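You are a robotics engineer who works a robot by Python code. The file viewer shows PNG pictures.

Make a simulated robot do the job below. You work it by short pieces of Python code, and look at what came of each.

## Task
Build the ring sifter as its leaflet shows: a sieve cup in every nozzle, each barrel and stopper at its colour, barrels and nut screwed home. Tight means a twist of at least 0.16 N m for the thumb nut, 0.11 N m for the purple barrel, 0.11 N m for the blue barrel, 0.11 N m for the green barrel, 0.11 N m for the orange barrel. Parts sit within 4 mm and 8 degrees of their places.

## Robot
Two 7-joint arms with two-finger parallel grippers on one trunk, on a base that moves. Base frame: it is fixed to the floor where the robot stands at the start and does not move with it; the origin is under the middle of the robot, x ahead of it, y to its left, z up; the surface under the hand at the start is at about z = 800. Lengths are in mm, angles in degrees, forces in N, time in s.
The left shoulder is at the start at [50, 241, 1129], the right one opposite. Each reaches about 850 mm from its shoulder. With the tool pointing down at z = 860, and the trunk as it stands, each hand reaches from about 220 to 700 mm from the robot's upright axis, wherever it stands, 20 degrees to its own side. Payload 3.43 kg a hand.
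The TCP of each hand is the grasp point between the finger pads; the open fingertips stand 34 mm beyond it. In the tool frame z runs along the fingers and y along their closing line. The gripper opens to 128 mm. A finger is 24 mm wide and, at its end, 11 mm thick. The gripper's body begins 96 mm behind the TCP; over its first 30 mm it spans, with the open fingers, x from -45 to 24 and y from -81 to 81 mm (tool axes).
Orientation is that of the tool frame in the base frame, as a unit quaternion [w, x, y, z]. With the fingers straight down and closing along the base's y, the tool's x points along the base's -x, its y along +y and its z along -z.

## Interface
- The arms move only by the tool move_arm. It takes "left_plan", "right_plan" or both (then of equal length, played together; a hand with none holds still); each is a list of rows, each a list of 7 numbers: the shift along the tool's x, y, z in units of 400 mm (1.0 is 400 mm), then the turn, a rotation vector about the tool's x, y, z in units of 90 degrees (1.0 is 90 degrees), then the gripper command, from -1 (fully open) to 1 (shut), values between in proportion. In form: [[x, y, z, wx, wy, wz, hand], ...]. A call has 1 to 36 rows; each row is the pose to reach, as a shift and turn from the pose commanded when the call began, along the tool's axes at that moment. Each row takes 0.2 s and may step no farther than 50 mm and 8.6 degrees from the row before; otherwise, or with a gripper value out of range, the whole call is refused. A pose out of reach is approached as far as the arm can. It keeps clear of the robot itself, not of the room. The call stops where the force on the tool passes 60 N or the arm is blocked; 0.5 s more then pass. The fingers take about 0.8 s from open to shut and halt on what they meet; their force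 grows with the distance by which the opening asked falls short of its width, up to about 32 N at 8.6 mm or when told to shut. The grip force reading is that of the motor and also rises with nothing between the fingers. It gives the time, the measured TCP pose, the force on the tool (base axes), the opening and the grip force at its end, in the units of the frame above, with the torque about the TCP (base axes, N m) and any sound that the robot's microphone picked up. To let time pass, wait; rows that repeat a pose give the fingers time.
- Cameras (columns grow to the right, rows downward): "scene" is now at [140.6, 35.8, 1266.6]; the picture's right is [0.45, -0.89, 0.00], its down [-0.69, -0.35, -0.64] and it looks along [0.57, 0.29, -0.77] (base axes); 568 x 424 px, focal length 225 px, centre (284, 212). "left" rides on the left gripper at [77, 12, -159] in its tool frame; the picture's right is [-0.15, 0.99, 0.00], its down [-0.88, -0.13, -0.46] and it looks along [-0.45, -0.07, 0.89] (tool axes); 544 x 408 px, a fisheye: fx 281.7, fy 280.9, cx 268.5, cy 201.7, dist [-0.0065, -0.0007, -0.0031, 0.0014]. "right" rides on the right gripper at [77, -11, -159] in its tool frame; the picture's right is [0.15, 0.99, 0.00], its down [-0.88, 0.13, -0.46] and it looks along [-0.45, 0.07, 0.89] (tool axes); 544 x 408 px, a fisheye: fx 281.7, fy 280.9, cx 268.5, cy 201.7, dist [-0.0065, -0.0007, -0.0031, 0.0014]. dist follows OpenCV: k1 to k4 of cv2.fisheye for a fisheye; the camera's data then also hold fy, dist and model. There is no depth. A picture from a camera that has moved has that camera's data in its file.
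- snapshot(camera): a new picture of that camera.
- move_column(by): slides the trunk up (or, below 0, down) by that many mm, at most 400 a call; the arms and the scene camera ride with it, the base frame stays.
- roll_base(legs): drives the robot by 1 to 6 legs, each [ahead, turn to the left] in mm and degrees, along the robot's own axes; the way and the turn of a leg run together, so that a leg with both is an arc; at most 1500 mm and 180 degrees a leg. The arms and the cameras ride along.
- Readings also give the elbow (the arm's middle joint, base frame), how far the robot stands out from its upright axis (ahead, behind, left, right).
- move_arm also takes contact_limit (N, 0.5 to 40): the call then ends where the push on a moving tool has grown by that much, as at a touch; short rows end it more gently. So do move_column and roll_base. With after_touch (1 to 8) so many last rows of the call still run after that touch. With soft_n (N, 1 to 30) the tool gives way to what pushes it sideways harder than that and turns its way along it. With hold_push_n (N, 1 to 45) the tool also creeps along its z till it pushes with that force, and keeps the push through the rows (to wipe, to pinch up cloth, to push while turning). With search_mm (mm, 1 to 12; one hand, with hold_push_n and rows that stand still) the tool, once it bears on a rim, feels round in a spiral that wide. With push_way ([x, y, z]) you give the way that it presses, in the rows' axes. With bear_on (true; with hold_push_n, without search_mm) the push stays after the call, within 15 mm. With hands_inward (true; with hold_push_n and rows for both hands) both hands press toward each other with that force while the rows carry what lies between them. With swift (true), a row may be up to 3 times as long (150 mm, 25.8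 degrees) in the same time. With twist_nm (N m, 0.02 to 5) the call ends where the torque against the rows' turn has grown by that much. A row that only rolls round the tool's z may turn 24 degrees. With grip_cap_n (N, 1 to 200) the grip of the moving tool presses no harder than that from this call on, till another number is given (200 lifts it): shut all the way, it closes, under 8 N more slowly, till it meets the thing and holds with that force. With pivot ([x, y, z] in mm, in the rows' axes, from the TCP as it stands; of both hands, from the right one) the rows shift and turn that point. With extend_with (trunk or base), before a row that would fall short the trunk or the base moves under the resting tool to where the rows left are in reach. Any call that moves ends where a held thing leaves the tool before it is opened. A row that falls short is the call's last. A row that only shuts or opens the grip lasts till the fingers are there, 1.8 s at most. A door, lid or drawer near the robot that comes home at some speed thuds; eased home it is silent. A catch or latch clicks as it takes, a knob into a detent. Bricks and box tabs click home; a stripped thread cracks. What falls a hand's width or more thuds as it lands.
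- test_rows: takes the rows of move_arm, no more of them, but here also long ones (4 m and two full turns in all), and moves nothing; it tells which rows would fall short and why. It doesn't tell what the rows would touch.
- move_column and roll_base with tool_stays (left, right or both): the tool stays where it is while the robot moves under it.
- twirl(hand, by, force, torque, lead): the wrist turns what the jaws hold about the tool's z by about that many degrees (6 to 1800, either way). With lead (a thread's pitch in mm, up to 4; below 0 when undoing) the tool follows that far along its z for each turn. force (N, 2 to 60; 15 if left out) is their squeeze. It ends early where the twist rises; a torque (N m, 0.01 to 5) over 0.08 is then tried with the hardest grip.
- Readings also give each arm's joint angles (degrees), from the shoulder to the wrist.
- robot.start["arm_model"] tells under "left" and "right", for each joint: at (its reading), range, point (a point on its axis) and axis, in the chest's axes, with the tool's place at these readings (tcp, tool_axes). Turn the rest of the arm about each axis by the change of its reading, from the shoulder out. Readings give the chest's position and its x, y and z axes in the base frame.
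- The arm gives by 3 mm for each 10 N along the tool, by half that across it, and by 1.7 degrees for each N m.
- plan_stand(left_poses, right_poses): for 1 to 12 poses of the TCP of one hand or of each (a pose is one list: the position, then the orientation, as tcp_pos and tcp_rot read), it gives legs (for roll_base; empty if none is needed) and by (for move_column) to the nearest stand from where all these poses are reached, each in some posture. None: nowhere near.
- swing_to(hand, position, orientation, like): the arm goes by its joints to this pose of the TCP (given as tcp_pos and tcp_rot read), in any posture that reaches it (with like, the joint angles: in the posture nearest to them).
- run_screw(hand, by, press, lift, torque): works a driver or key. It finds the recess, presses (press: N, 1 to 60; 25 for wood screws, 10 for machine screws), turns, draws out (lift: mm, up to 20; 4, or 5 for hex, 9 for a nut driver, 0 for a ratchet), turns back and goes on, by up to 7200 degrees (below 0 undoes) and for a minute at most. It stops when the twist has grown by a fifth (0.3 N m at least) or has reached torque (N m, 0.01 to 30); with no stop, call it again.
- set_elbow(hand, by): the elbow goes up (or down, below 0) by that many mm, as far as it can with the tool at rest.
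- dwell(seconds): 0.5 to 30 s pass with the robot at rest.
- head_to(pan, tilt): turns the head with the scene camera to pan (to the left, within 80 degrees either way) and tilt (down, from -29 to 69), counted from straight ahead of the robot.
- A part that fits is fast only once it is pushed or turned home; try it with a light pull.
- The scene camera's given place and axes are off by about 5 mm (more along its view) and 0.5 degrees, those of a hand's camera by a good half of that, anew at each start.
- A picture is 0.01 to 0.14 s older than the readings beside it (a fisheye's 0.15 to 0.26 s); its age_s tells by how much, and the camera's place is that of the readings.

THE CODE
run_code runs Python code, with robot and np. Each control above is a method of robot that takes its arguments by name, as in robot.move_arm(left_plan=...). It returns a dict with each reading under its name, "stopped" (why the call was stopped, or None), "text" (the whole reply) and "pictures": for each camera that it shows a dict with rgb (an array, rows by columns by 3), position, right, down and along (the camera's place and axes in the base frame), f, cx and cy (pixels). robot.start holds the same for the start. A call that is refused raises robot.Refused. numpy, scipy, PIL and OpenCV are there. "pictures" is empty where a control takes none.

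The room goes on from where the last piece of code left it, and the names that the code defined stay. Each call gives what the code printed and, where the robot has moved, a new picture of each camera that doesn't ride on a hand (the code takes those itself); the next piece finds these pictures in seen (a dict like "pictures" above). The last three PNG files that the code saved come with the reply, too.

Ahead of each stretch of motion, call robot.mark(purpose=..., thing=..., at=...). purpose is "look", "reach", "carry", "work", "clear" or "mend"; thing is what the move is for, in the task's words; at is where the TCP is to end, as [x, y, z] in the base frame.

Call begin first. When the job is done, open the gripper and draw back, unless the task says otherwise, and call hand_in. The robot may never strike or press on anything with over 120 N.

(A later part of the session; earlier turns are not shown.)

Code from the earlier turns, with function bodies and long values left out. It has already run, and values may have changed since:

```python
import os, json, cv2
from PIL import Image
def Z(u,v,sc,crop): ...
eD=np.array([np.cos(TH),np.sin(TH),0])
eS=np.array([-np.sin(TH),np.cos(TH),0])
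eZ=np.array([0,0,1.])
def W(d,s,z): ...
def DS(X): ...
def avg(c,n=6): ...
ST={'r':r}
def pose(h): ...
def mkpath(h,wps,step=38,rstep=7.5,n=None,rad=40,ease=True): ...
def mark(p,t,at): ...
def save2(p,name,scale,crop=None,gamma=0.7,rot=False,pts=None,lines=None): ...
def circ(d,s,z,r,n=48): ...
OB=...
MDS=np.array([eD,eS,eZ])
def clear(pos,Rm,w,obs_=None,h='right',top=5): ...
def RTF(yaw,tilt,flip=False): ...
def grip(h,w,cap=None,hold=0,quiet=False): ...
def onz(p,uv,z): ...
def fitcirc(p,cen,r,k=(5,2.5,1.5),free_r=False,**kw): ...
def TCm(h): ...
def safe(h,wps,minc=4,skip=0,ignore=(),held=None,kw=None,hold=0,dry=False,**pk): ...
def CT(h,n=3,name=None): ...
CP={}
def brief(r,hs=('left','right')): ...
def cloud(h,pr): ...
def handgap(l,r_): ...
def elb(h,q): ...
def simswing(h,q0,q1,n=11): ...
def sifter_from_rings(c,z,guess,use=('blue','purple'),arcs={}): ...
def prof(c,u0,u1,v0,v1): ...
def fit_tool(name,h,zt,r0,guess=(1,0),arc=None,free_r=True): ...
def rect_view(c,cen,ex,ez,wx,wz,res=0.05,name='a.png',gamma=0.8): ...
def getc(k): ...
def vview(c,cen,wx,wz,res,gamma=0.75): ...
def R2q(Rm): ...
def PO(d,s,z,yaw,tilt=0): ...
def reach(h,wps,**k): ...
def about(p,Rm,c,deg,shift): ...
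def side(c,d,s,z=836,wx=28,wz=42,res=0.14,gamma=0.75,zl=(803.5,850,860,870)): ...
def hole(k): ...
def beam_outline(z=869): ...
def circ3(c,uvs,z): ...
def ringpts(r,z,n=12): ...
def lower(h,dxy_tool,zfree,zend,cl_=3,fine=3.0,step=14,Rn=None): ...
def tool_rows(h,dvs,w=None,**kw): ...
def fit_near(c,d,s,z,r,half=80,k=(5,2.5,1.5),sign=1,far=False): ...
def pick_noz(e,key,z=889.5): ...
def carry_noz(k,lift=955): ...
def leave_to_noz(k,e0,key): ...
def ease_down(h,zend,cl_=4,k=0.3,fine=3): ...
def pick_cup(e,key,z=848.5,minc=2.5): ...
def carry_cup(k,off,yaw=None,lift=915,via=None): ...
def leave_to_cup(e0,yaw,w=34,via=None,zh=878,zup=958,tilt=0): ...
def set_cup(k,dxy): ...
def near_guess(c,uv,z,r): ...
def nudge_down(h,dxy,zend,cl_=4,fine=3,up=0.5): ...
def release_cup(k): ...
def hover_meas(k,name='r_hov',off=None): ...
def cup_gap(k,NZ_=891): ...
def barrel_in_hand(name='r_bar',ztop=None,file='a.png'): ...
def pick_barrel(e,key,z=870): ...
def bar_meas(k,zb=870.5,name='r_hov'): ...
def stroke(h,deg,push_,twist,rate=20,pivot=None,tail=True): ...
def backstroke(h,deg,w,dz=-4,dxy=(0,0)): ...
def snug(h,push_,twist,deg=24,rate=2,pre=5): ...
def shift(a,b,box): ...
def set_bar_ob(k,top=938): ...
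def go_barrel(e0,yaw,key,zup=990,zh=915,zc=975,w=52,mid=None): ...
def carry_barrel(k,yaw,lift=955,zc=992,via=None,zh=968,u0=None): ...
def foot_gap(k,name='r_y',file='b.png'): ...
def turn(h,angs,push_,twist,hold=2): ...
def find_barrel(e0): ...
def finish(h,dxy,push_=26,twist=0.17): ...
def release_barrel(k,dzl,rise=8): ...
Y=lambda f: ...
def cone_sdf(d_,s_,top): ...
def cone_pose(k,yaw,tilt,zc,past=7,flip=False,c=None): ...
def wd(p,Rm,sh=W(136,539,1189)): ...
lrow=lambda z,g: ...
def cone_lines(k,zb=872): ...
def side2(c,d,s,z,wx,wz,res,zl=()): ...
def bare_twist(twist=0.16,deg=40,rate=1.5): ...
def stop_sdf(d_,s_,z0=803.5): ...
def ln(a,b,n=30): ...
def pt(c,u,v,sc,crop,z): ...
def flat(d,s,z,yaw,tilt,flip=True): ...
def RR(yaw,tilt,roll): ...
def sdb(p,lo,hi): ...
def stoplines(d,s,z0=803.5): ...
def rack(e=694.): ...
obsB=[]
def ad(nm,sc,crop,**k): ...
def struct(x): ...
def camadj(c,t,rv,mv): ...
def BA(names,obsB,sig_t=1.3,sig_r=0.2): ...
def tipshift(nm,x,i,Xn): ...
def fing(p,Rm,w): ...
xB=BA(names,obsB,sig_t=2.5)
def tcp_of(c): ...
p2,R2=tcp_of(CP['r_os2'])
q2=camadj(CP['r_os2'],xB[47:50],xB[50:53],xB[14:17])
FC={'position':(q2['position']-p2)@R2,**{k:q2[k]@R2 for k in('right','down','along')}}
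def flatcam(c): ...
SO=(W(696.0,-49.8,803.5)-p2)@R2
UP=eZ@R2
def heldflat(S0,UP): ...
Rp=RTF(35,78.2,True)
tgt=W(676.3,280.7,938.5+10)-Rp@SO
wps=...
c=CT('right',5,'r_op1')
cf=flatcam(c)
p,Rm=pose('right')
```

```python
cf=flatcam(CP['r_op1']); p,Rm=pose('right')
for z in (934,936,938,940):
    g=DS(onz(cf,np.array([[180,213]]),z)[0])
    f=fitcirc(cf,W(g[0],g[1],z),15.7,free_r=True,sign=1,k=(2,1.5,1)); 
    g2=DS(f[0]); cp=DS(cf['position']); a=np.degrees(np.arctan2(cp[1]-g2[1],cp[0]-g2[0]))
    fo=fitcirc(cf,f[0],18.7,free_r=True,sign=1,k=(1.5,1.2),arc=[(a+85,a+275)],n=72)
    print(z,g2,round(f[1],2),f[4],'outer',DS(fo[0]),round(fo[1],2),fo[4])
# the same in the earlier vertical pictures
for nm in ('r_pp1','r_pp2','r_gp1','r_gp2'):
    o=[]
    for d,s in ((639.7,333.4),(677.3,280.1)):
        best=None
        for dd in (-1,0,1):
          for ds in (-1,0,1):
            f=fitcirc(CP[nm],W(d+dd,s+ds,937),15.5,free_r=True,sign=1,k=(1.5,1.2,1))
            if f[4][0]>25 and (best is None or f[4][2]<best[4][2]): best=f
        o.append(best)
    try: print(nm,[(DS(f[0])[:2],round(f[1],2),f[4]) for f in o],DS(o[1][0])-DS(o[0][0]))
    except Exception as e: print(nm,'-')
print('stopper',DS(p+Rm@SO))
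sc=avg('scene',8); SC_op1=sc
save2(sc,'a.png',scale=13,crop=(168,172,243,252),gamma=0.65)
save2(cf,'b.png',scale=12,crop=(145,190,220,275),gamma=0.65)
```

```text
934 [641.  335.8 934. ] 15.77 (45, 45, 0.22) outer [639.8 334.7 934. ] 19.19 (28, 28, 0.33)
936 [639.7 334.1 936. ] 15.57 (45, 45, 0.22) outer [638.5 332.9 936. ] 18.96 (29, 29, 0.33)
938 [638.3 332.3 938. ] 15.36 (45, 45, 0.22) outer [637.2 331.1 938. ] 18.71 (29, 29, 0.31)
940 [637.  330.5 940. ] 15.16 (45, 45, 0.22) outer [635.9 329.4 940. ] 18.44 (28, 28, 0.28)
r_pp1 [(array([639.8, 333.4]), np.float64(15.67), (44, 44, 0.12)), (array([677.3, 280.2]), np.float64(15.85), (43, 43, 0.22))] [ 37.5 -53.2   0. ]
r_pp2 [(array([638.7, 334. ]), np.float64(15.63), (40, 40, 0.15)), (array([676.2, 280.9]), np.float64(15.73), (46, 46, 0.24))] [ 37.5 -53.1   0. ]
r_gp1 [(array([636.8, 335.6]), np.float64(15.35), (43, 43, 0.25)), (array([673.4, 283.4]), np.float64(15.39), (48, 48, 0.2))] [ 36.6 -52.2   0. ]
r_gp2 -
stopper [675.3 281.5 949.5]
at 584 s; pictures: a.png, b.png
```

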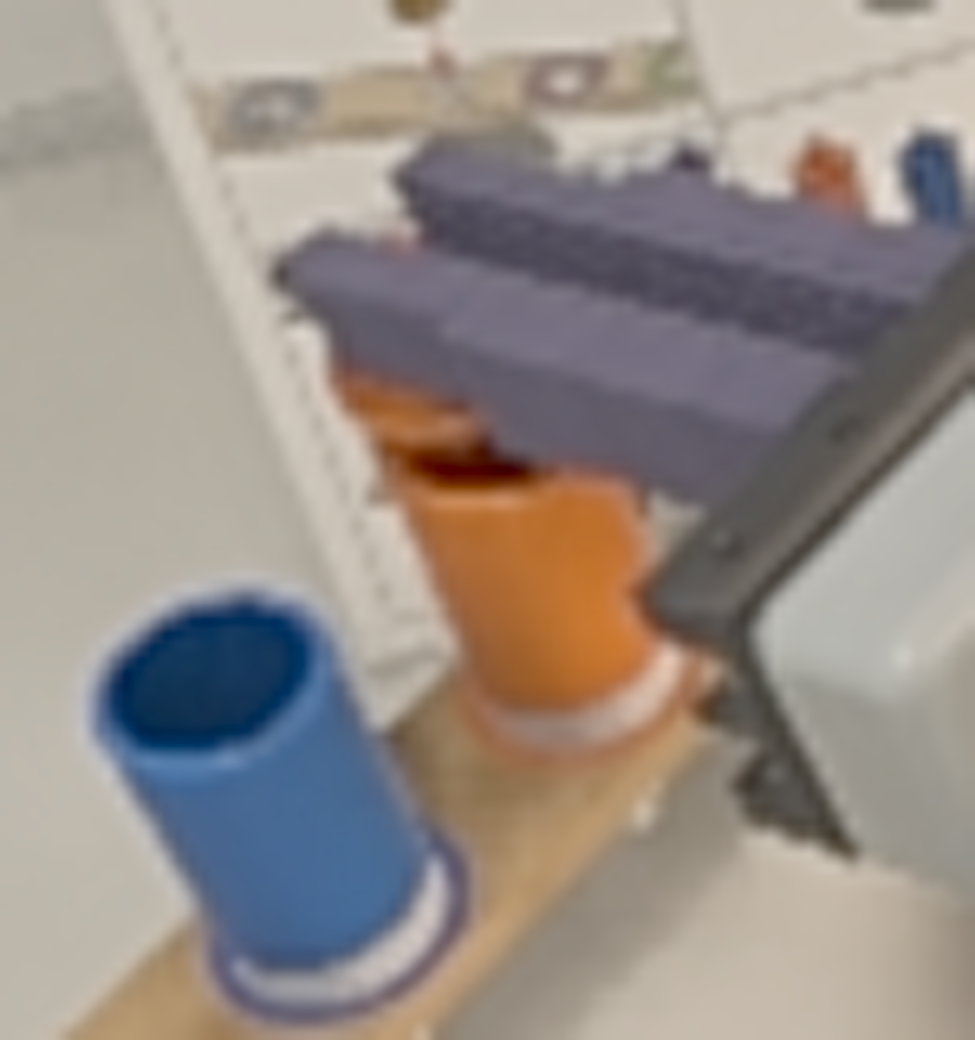

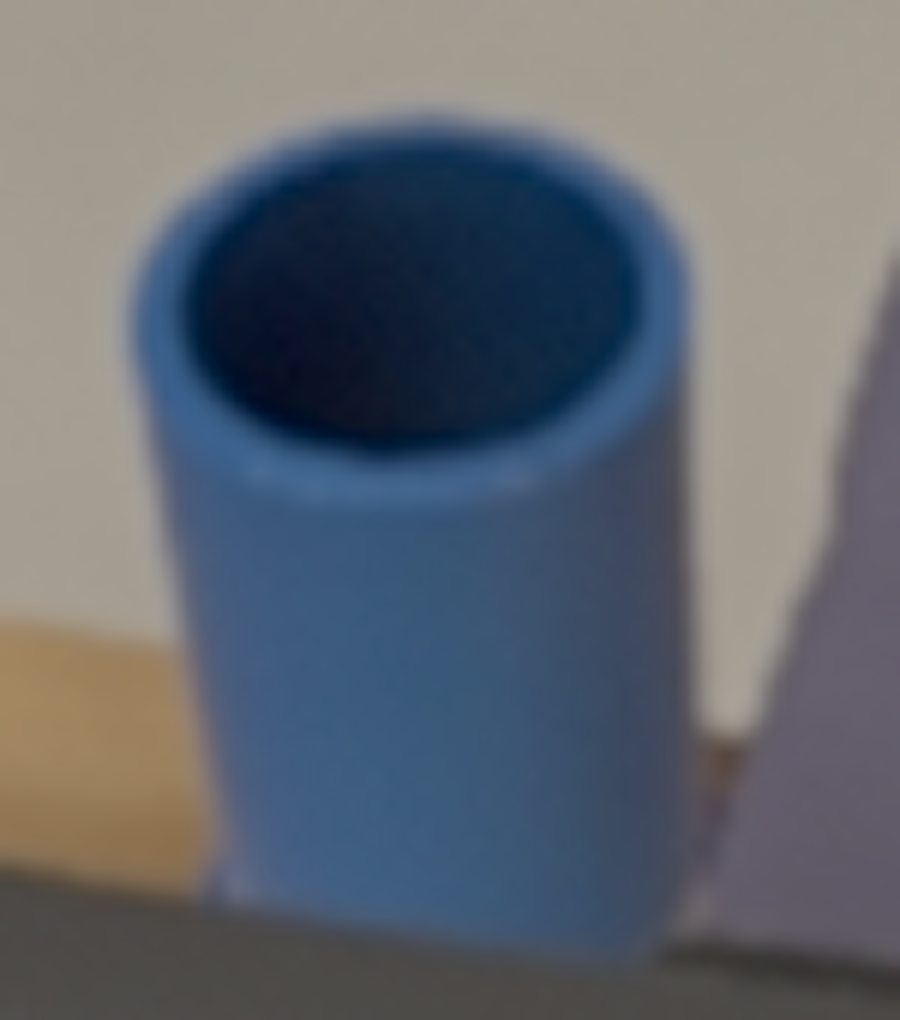

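```python
sc=SC_op1
try: scq=getc('scene') if False else sc
except: pass
print(DS(sc['position']))
g=DS(onz(sc,np.array([Z(212,682,13,(168,172,243,252))]),937)[0]); print('blue in scene',g)
f=fitcirc(sc,W(g[0],g[1],937),15.7,sign=1,k=(1.5,1)); gb=DS(f[0]); print(gb,f[4])
go=gb+np.array([37.5,-53.2,0])
im=side(sc,go[0],go[1],z=940,wx=40,wz=50,res=0.1,zl=(920,937,949,956,960))
for x in (-18.9,18.9): cv2.line(im,(int((40+x)/0.1),0),(int((40+x)/0.1),im.shape[0]),(0,255,255),1)
Image.fromarray(im).save('a.png')
im=side(sc,gb[0],gb[1],z=940,wx=40,wz=50,res=0.1,zl=(920,937,949,956,960))
for x in (-18.9,18.9): cv2.line(im,(int((40+x)/0.1),0),(int((40+x)/0.1),im.shape[0]),(0,255,255),1)
Image.fromarray(im).save('b.png')
```

```text
[ 267.4  269.6 1321.7]
blue in scene [641.  338.4 937. ]
[642.7 338.6 937. ] (48, 48, 0.14)
at 584 s; pictures: a.png, b.png
```

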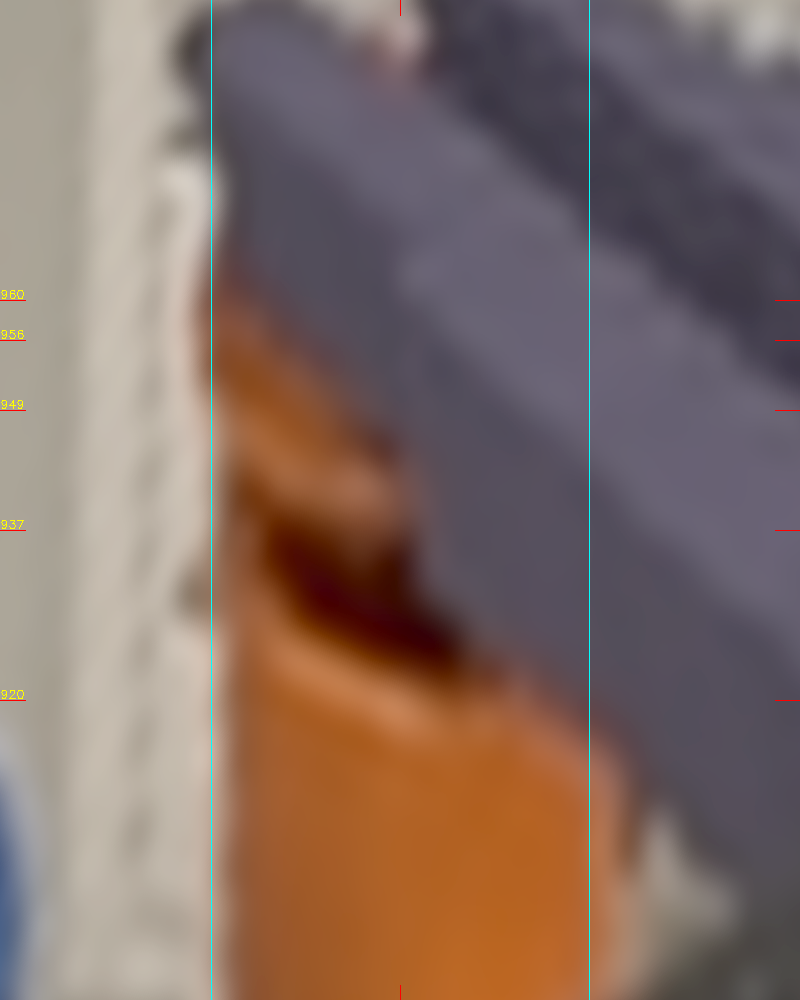

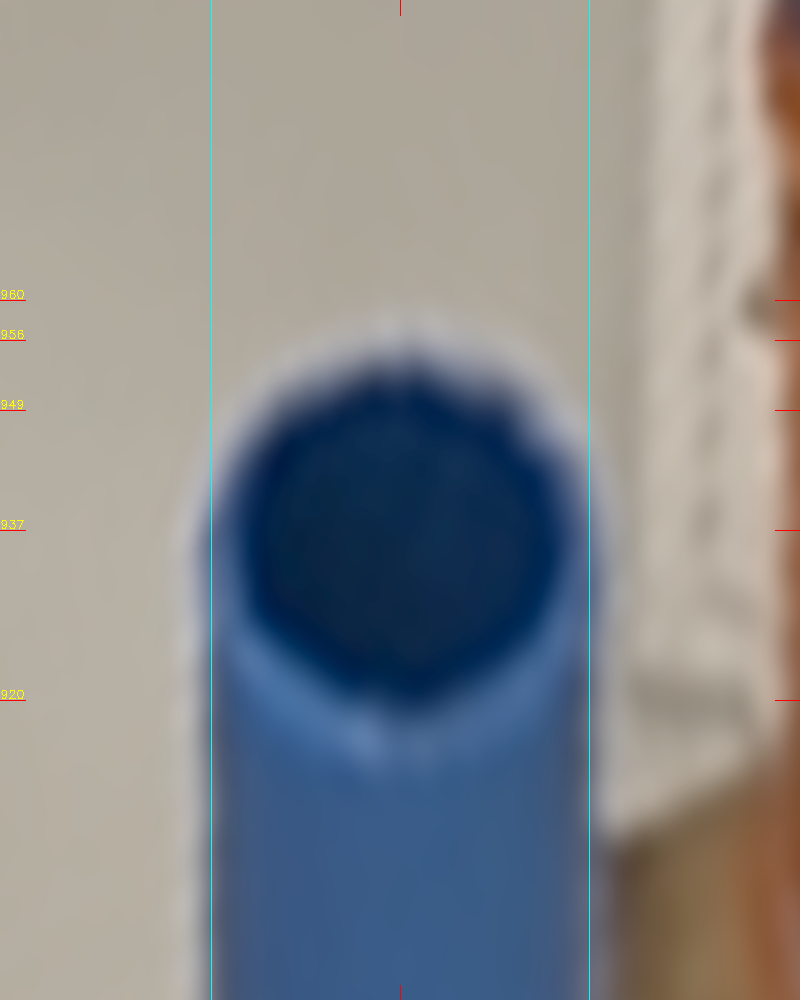

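```python
def world_rows(h,dvs,w=None,**kw):
    p,Rm=pose(h); return tool_rows(h,[Rm.T@(d*eD+s*eS+z*eZ) for d,s,z in dvs],w=w,**kw)
dv=[(1.5,-1.6,-3),(1.5,-1.6,-7)]+[(1.5,-1.6,-z) for z in (9,11,13,15,17,18.5)]
r=world_rows('right',dv,contact_limit=2.2)
r=robot.dwell(seconds=0.5); ST['r']=r; brief(r,('right',))
c=CT('right',5,'r_op2'); cf=flatcam(c); p,Rm=pose('right'); print('stopper',DS(p+Rm@SO))
sc=avg('scene',8)
im=side(sc,go[0],go[1],z=940,wx=40,wz=50,res=0.1,zl=(920,937,949,956,960))
for x in (-18.9,18.9): cv2.line(im,(int((40+x)/0.1),0),(int((40+x)/0.1),im.shape[0]),(0,255,255),1)
Image.fromarray(im).save('a.png')
save2(cf,'b.png',scale=6,crop=(145,155,330,285))
```

```text
right DS [658.  264.7 965.5] yaw -144.9 tilt 78.3 F [ 1.  -1.1  0.6]  T [0.04, 0.03, 0.02] w 12.6 ff 15.6 q [73.8, 55.8, -108.9, 126.7, -28.4, -50.8, -74.6]
  t 586.0 stopped:  []
right DS [657.9 264.9 965.3] yaw -145.0 tilt 78.2 F [-0.8 -0.6  0.3] [-0.54, 0.22, 0.46] T [0.05, 0.0, 0.0] w 12.6 ff 15.7 q [73.8, 55.8, -108.9, 126.7, -28.4, -50.8, -74.6]
  t 586.5 stopped:  []
stopper [678.  278.8 929.8]
at 587 s; pictures: scene, a.png, b.png
```

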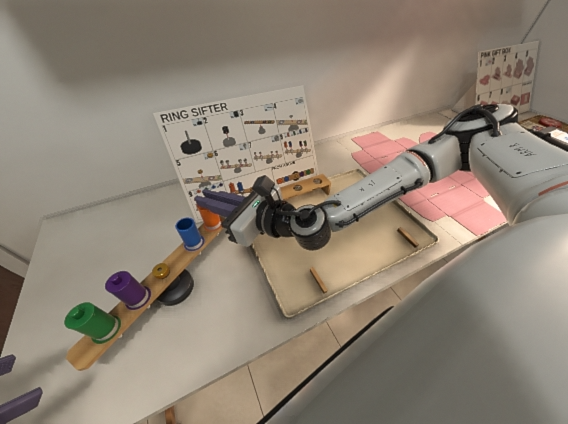

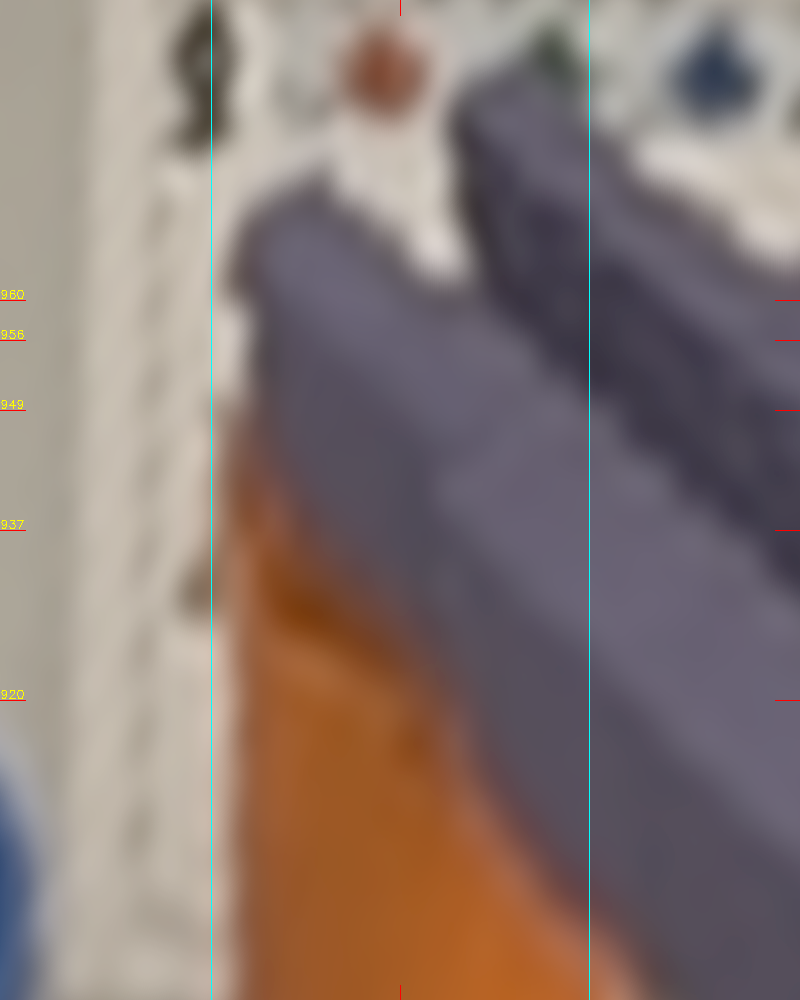

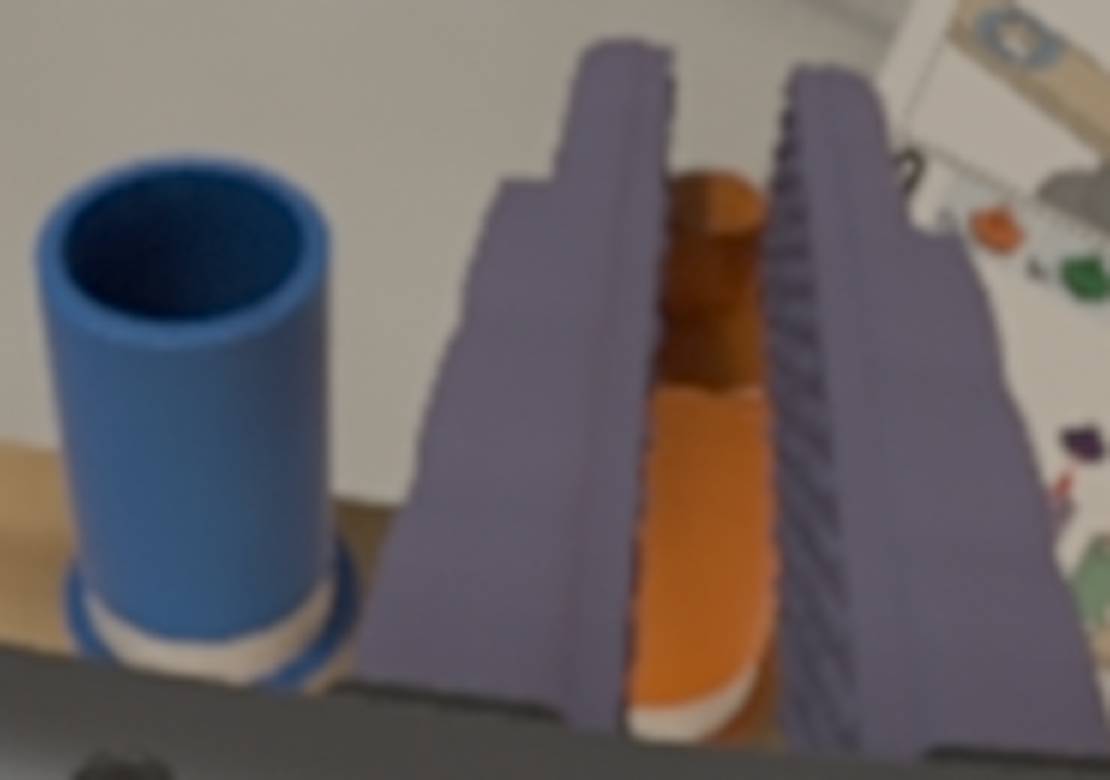

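```python
p,Rm=pose('right'); q=np.array(ST['r']['right_joint angles']); wc=p-Rm[:,2]*236
el=np.array(ST['r']['right_elbow']); fa=(wc-el)/np.linalg.norm(wc-el); ax=np.cross(fa,Rm[:,2]); ax/=np.linalg.norm(ax); print(DS(wc),ax@MDS.T)
e1=Rm[:,2]; e2=np.cross(ax,e1); a=np.linspace(0,2*np.pi,40)
L=[wc+ax*h+38*(np.cos(a)[:,None]*e1+np.sin(a)[:,None]*e2) for h in(-40,0,40)]
bx=lambda z:np.array([p+Rm@np.array([x,y,z]) for x,y in[(-45,-81),(-45,81),(24,81),(24,-81),(-45,-81)]])
sc=avg('scene',4)
save2(sc,'a.png',scale=7,crop=(190,165,350,275),lines=L+[bx(-96)])
g=np.array([[455,97,z] for z in np.arange(803,830,1.)]); print(g[OB['stick1'](g)<=0][:,2])
```

```text
[ 468.7  132.3 1013.4] [ 0.02002019 -0.36625008 -0.93030106]
[803. 804. 805. 806. 807. 808. 809. 810. 811. 812.]
at 587 s; pictures: a.png
```

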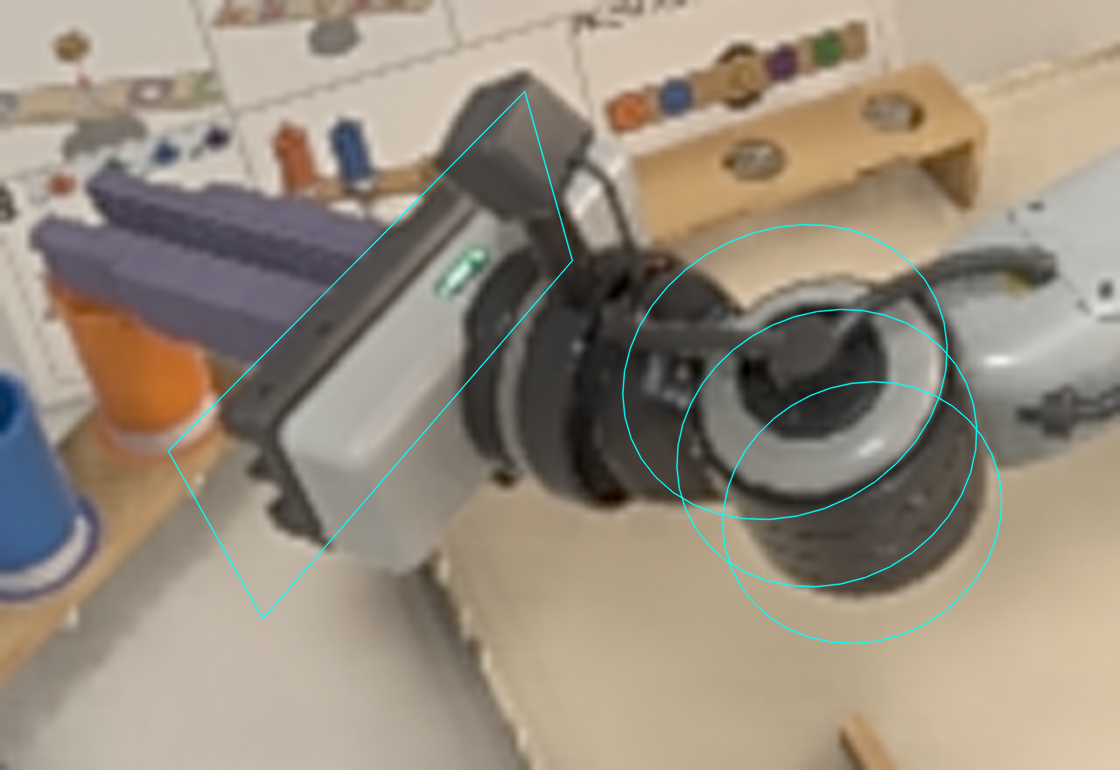

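```python
OB['so_']=stop_sdf(677.5,279,929.8)
OB['bstop']=stop_sdf(719.5,92,806)
p,Rm=pose('right')
mark('clear','orange stopper',p-Rm[:,2]*50)
r=grip('right',26)
pre=flat(680,92,821,0,79)
mark('reach','blue stopper',flat(724.5,92,818.5,0,79)[0])
wps=[(p-Rm[:,2]*52+eZ*3,None,None),(W(615,130,925),RTF(12,79,True),None),(W(630,95,855),RTF(0,79,True),None),(pre[0],pre[1],None)]
r=safe('right',wps,minc=2,hold=2,rad=20,step=30)
c=CT('right',5,'r_bs1'); cf=flatcam(c); p,Rm=pose('right'); print(DS(p+Rm@np.array([-12,0,35.5])))
save2(c,'a.png',scale=2)
save2(cf,'b.png',scale=9,crop=(205,115,330,225),lines=stoplines(718.1,91.9,802.3)+rack(693.2))
sc=avg('scene',4); save2(sc,'c.png',scale=6,crop=(55,185,235,375))
```

```text
right DS [657.8 264.9 965.1] yaw -144.9 tilt 78.2 F [ 0.7 -0.6  0.7] [0.02, 0.01, 0.04] T [0.01, 0.0, 0.0] w 26.6 ff 0.2 q [73.8, 55.8, -108.9, 126.7, -28.4, -50.8, -74.6]
  t 587.3 stopped:  []
clear (6.9, 'fR', 'so_', 0) rows 11 
right DS [645.1  91.6 838.5] yaw -179.8 tilt 79.2 F [-0.5 -0.8 -0.5] [0.22, -0.14, 0.0] T [0.0, -0.05, -0.01] w 26.6 ff 0.1 q [52.0, 55.8, -112.1, 115.7, -41.0, -84.2, -57.7]
  t 590.0 stopped:  []
[677.7  91.7 820.1]
at 590 s; pictures: scene, a.png, b.png, c.png
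```

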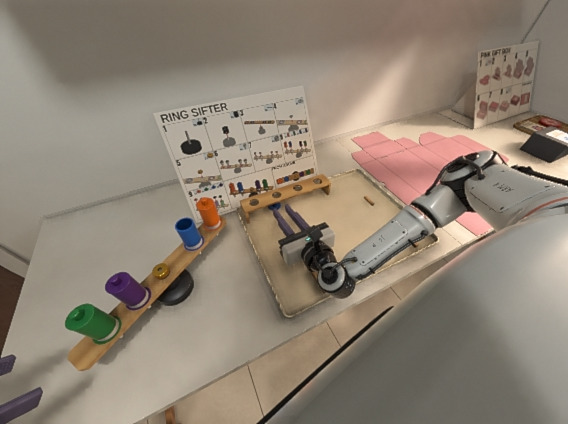

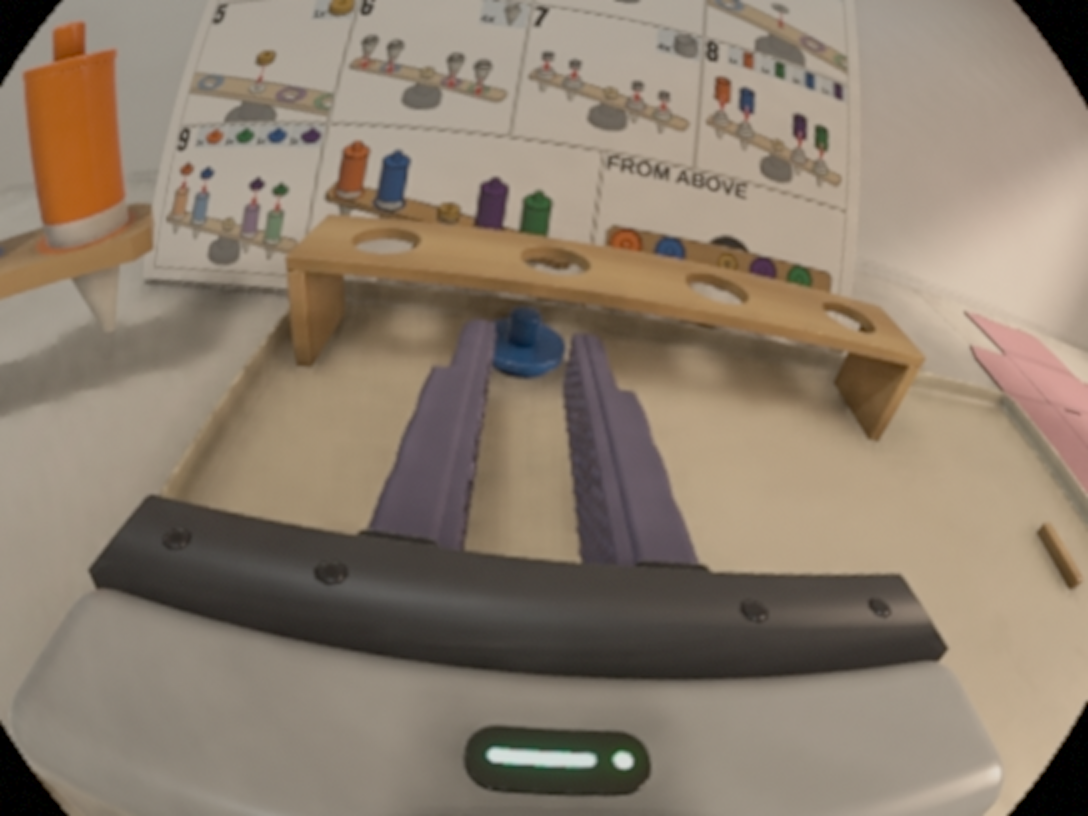

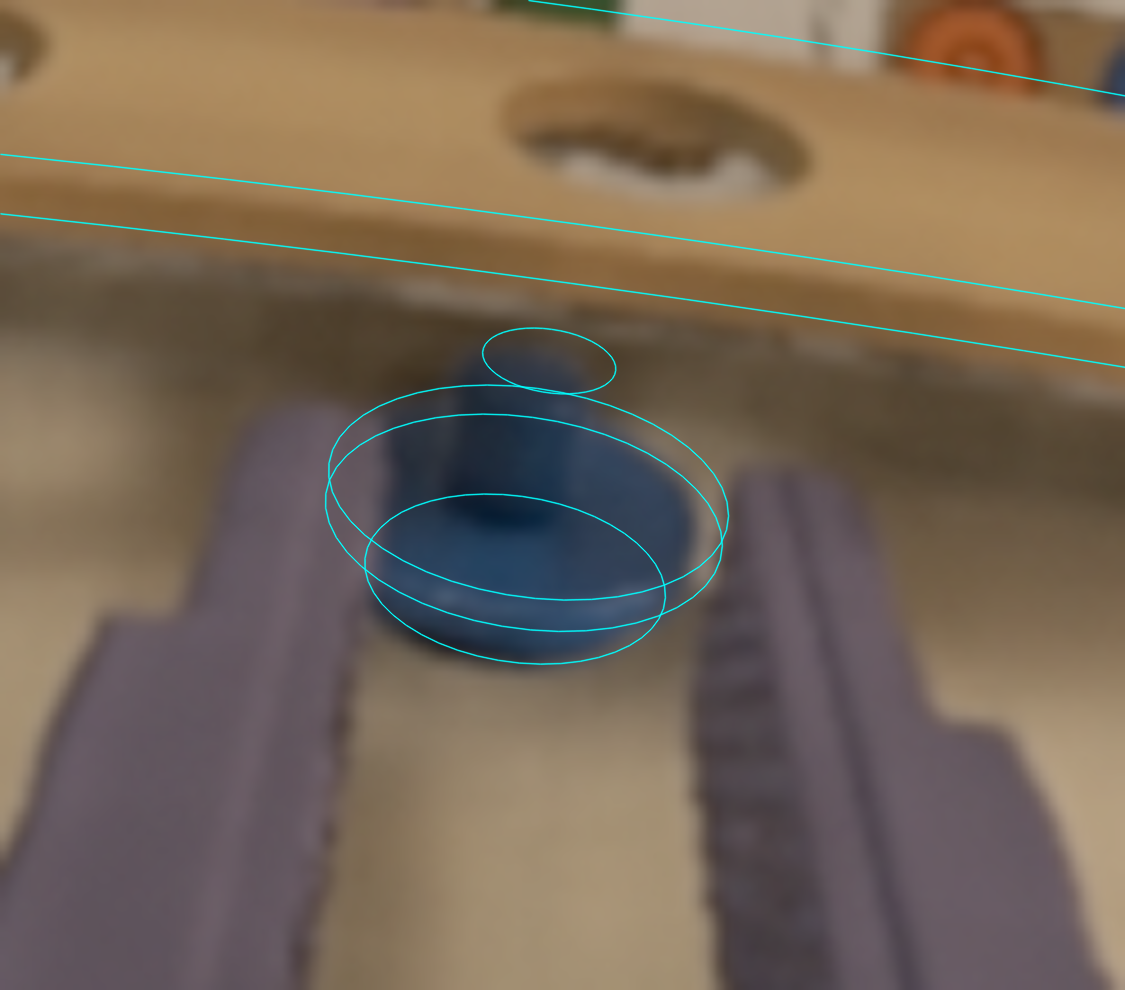

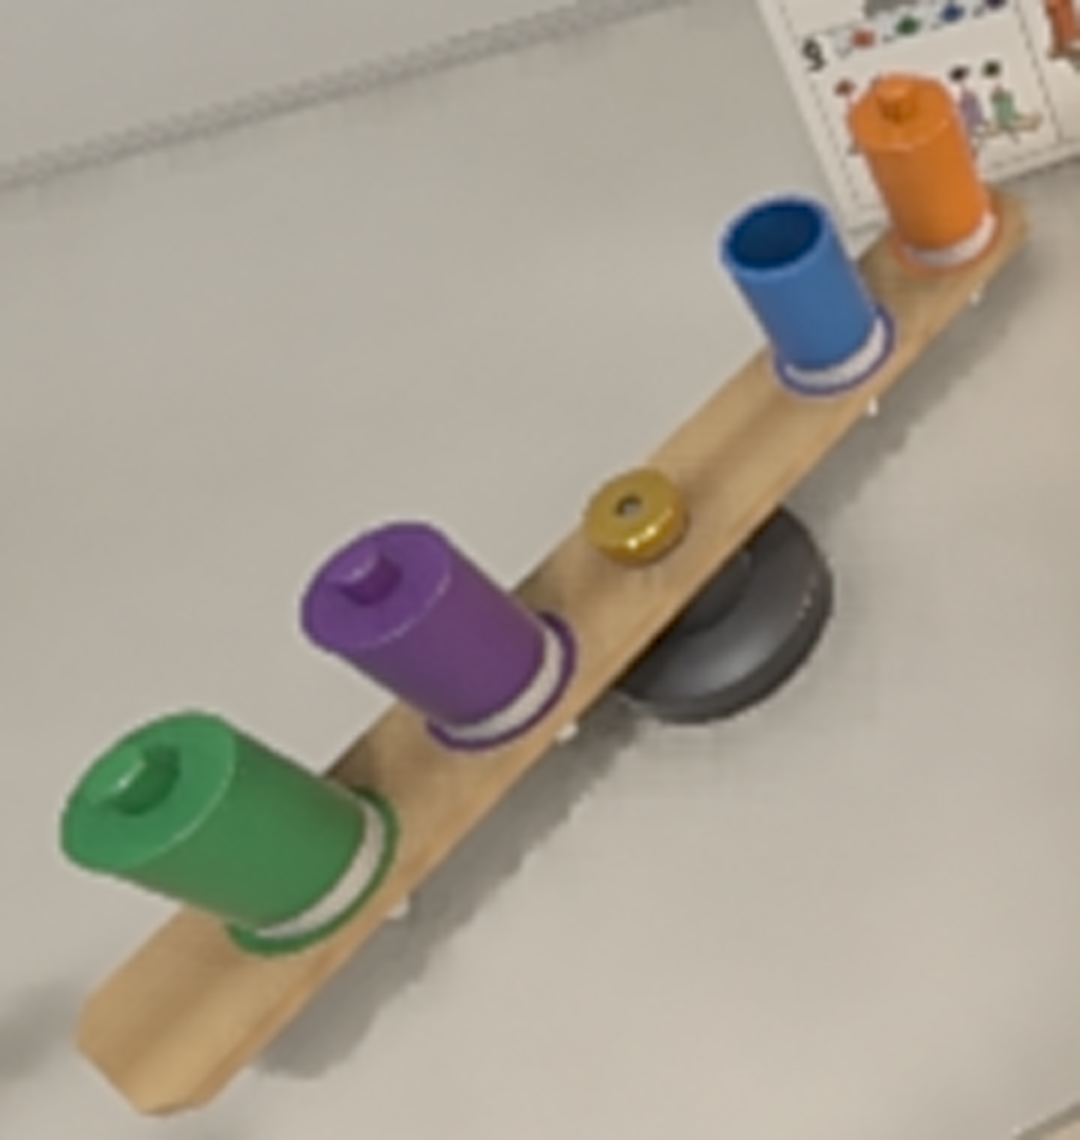

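```python
c=CP['r_bs1']
save2(c,'a.png',scale=11,crop=(135,100,220,190))
save2(c,'b.png',scale=9,crop=(335,130,470,225))
save2(c,'c.png',scale=14,crop=(235,115,305,195),gamma=0.55)
```

```text
at 590 s; pictures: a.png, b.png, c.png
```

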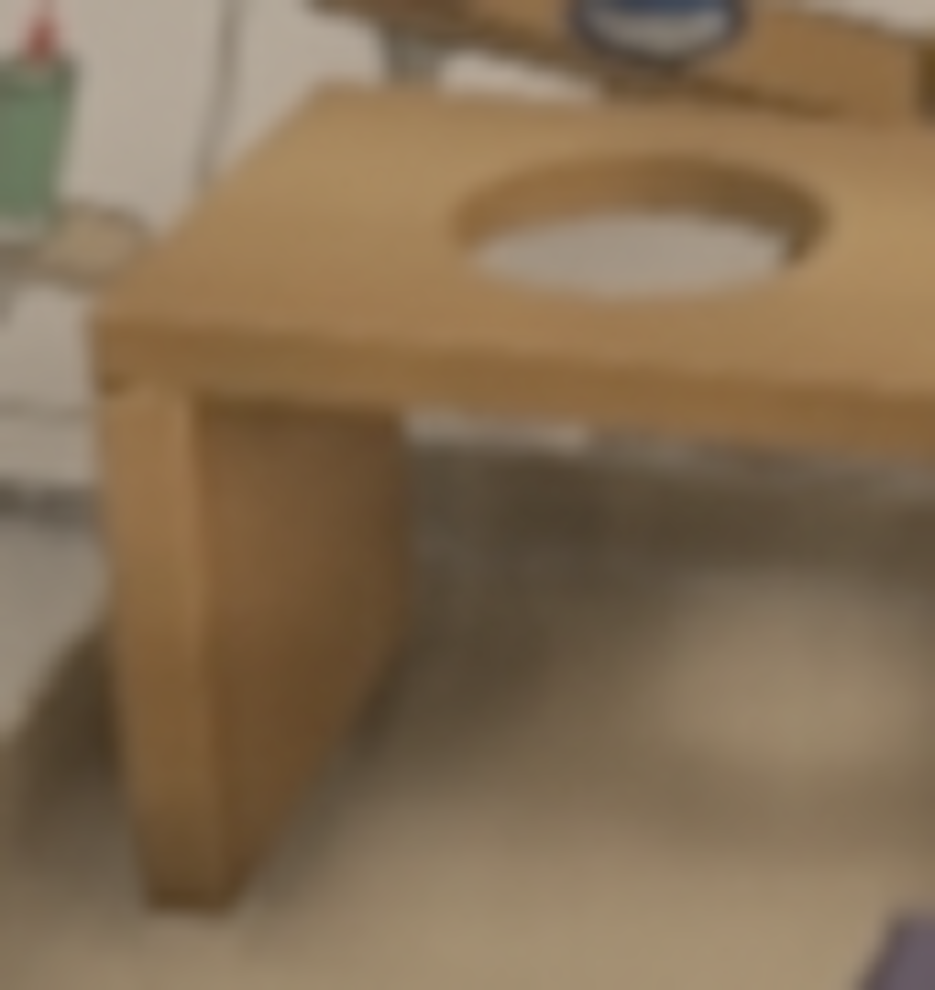

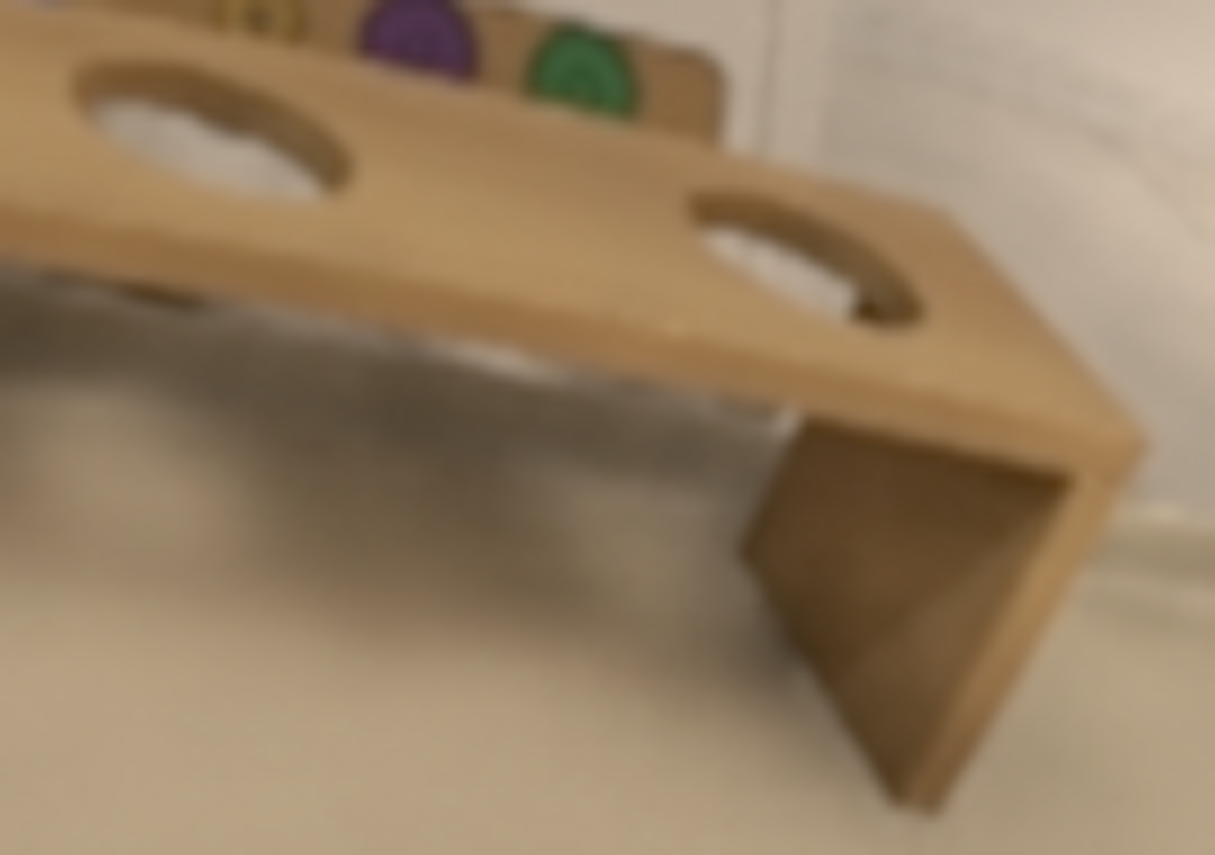

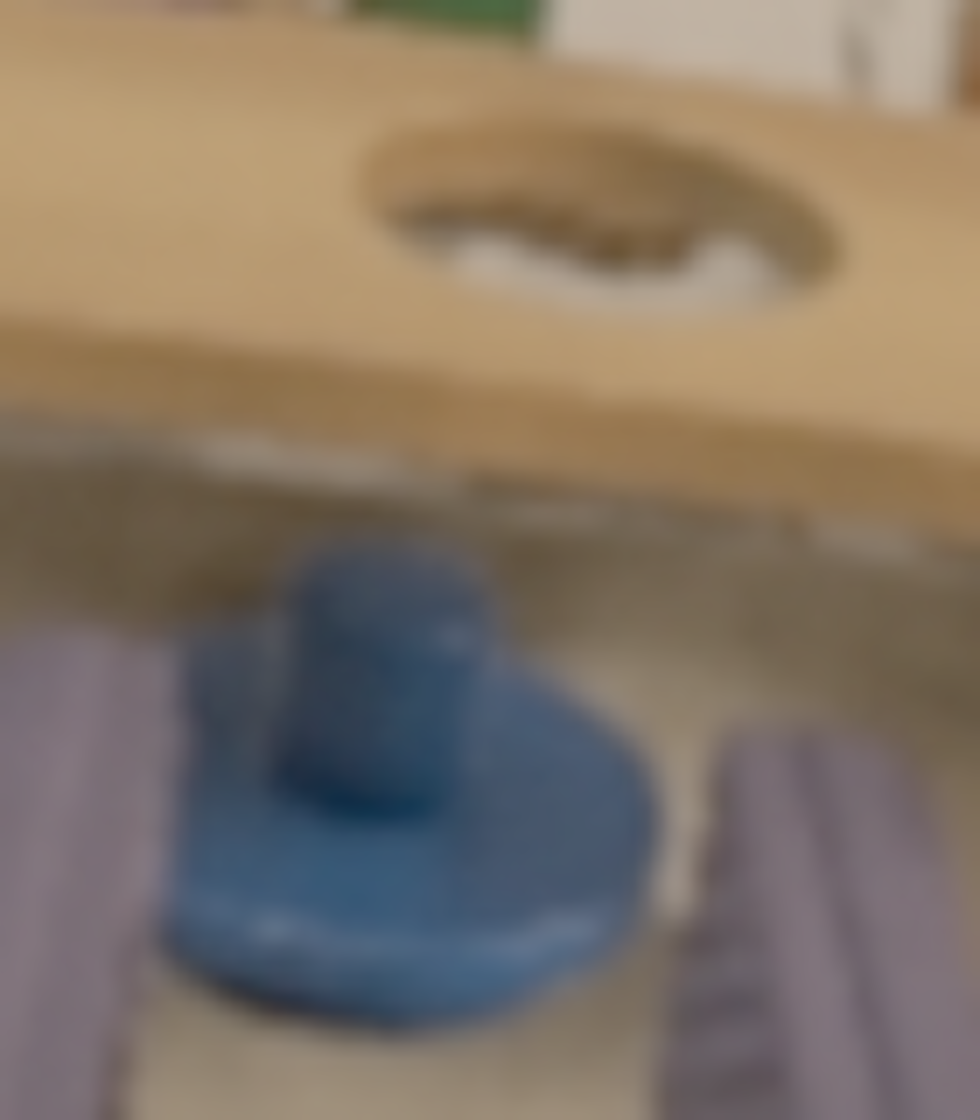

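```python
ad('r_bs1',11,(135,100,220,190),TFL=(85,313),TBL=(317,85),UIL=(197,396),FIL=(232,914),FOL=(147,908),H3=(638,228))
ad('r_bs1',9,(335,130,470,225),TFR=(1150,440),TBR=(945,205),UIR=(1072,480),FIR=(893,803),FOR=(938,818),H1=(213,131),H0=(805,261))
ad('r_bs1',14,(235,115,305,195),BK=(385,592),H2=(598,216))
names=['r_os1','r_ps','r_gs_held','r_gs','r_ps_held','r_os2','r_bs1']
xB=BA(names,obsB,sig_t=2.5)
p,Rm=pose('right'); tip=p+Rm@np.array([0,0,35.]); sh=tipshift('r_bs1',xB,6,tip)
print(sh,'corner',DS(p+Rm@np.array([-12,0,34.]))+sh,'upper',DS(p+Rm@np.array([12,0,34.]))+sh)
p2,R2=tcp_of(CP['r_os2']); sh2=tipshift('r_os2',xB,5,p2+R2@np.array([0,0,35.])); print('orange grasp corner',DS(p2+R2@np.array([-12,0,34.]))+sh2)
def adjc(nm): i=names.index(nm); return camadj(CP[nm],xB[17+6*i:20+6*i],xB[20+6*i:23+6*i],xB[14:17])
q=adjc('r_bs1')
save2(q,'a.png',scale=14,crop=(235,115,305,195),gamma=0.55,lines=stoplines(xB[10],xB[11],802.3)+rack(xB[0]))
# blue flange as the vertical views show it
for nm in ('r_ps_held','r_ps'): print(nm,fit_near(adjc(nm),xB[10],xB[11],811,19.5,half=60,k=(3,2,1.5)))
print('orange',fit_near(adjc('r_ps_held'),xB[8],xB[9],811,19.5,half=60,k=(2,1.5),sign=0))
```

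```text
{'e': 693.9, 'sR': -86.8, 'sL': 186.9, 'yaw': -0.1, 'dep': 48.0, 'zt': 853.3, 'zu': 847.5, 'lt': 7.3, 'od': 697.4, 'os': -49.7, 'bd': 719.5, 'bs': 92.8, 'kz': 826.1, 'pitch': 68.8} mount [ 0.7   0.51 -0.04]
r_os1 [-4.   1.2 -4.6] [-0.03 -0.01  0.08]
r_ps [ 3.5 -1.3 -0.2] [ 0.    0.02 -0.2 ]
r_gs_held [ 1.8 -0.8 -0.6] [0.12 0.1  0.  ]
r_gs [ 0.8 -0.8  0.6] [ 0.09  0.06 -0.01]
r_ps_held [2.4 0.1 2.6] [-0.09 -0.06  0.05]
r_os2 [-3.7  1.4 -5.2] [-0.03 -0.01  0.07]
r_bs1 [-2.6  0.4 -3.5] [-0.11 -0.02 -0.09]
rms px 0.43250486450728054
[-1.1 -1.6 -1.2] corner [675.1  90.1 819.1] upper [679.6  90.1 842.7]
orange grasp corner [700.2 -49.6 817.6]
r_ps_held (array([717.2,  93.6, 811. ]), (19, 19, 0.2))
r_ps (array([718.8,  91.8, 811. ]), (13, 13, 0.1))
orange (array([696.3, -49.3, 811. ]), (18, 19, 0.1))
at 590 s; pictures: a.png
```

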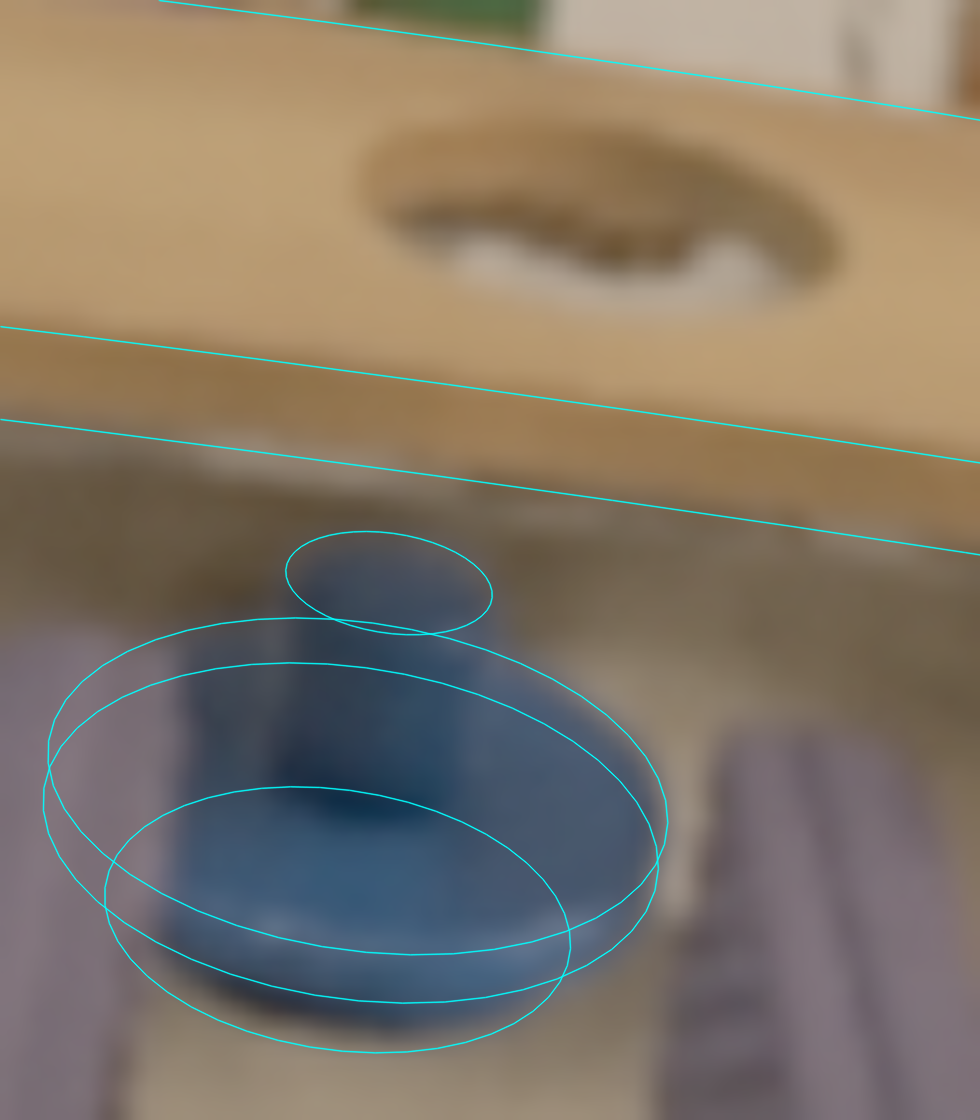

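```python
r=world_rows('right',[(6,1.5,-2),(14,2.7,-3.6),(22,2.7,-3.8),(26,2.7,-3.8),(26,2.7,-3.8),(26,2.7,-3.8)],contact_limit=3)
c=CT('right',5,'r_bs2')
save2(c,'a.png',scale=11,crop=(115,110,200,205))
save2(c,'b.png',scale=9,crop=(350,140,485,245))
save2(c,'c.png',scale=13,crop=(235,120,310,210),gamma=0.55)
```

```text
right DS [670.8  94.9 835.1] yaw 179.9 tilt 79.0 F [-0.6 -1.  -0.4] [-0.01, 0.01, 0.02] T [0.03, 0.0, -0.01] w 26.6 ff 0.0 q [54.2, 53.6, -111.6, 111.6, -38.0, -81.6, -57.0]
  t 591.7 stopped:  []
at 592 s; pictures: scene, a.png, b.png, c.png
```

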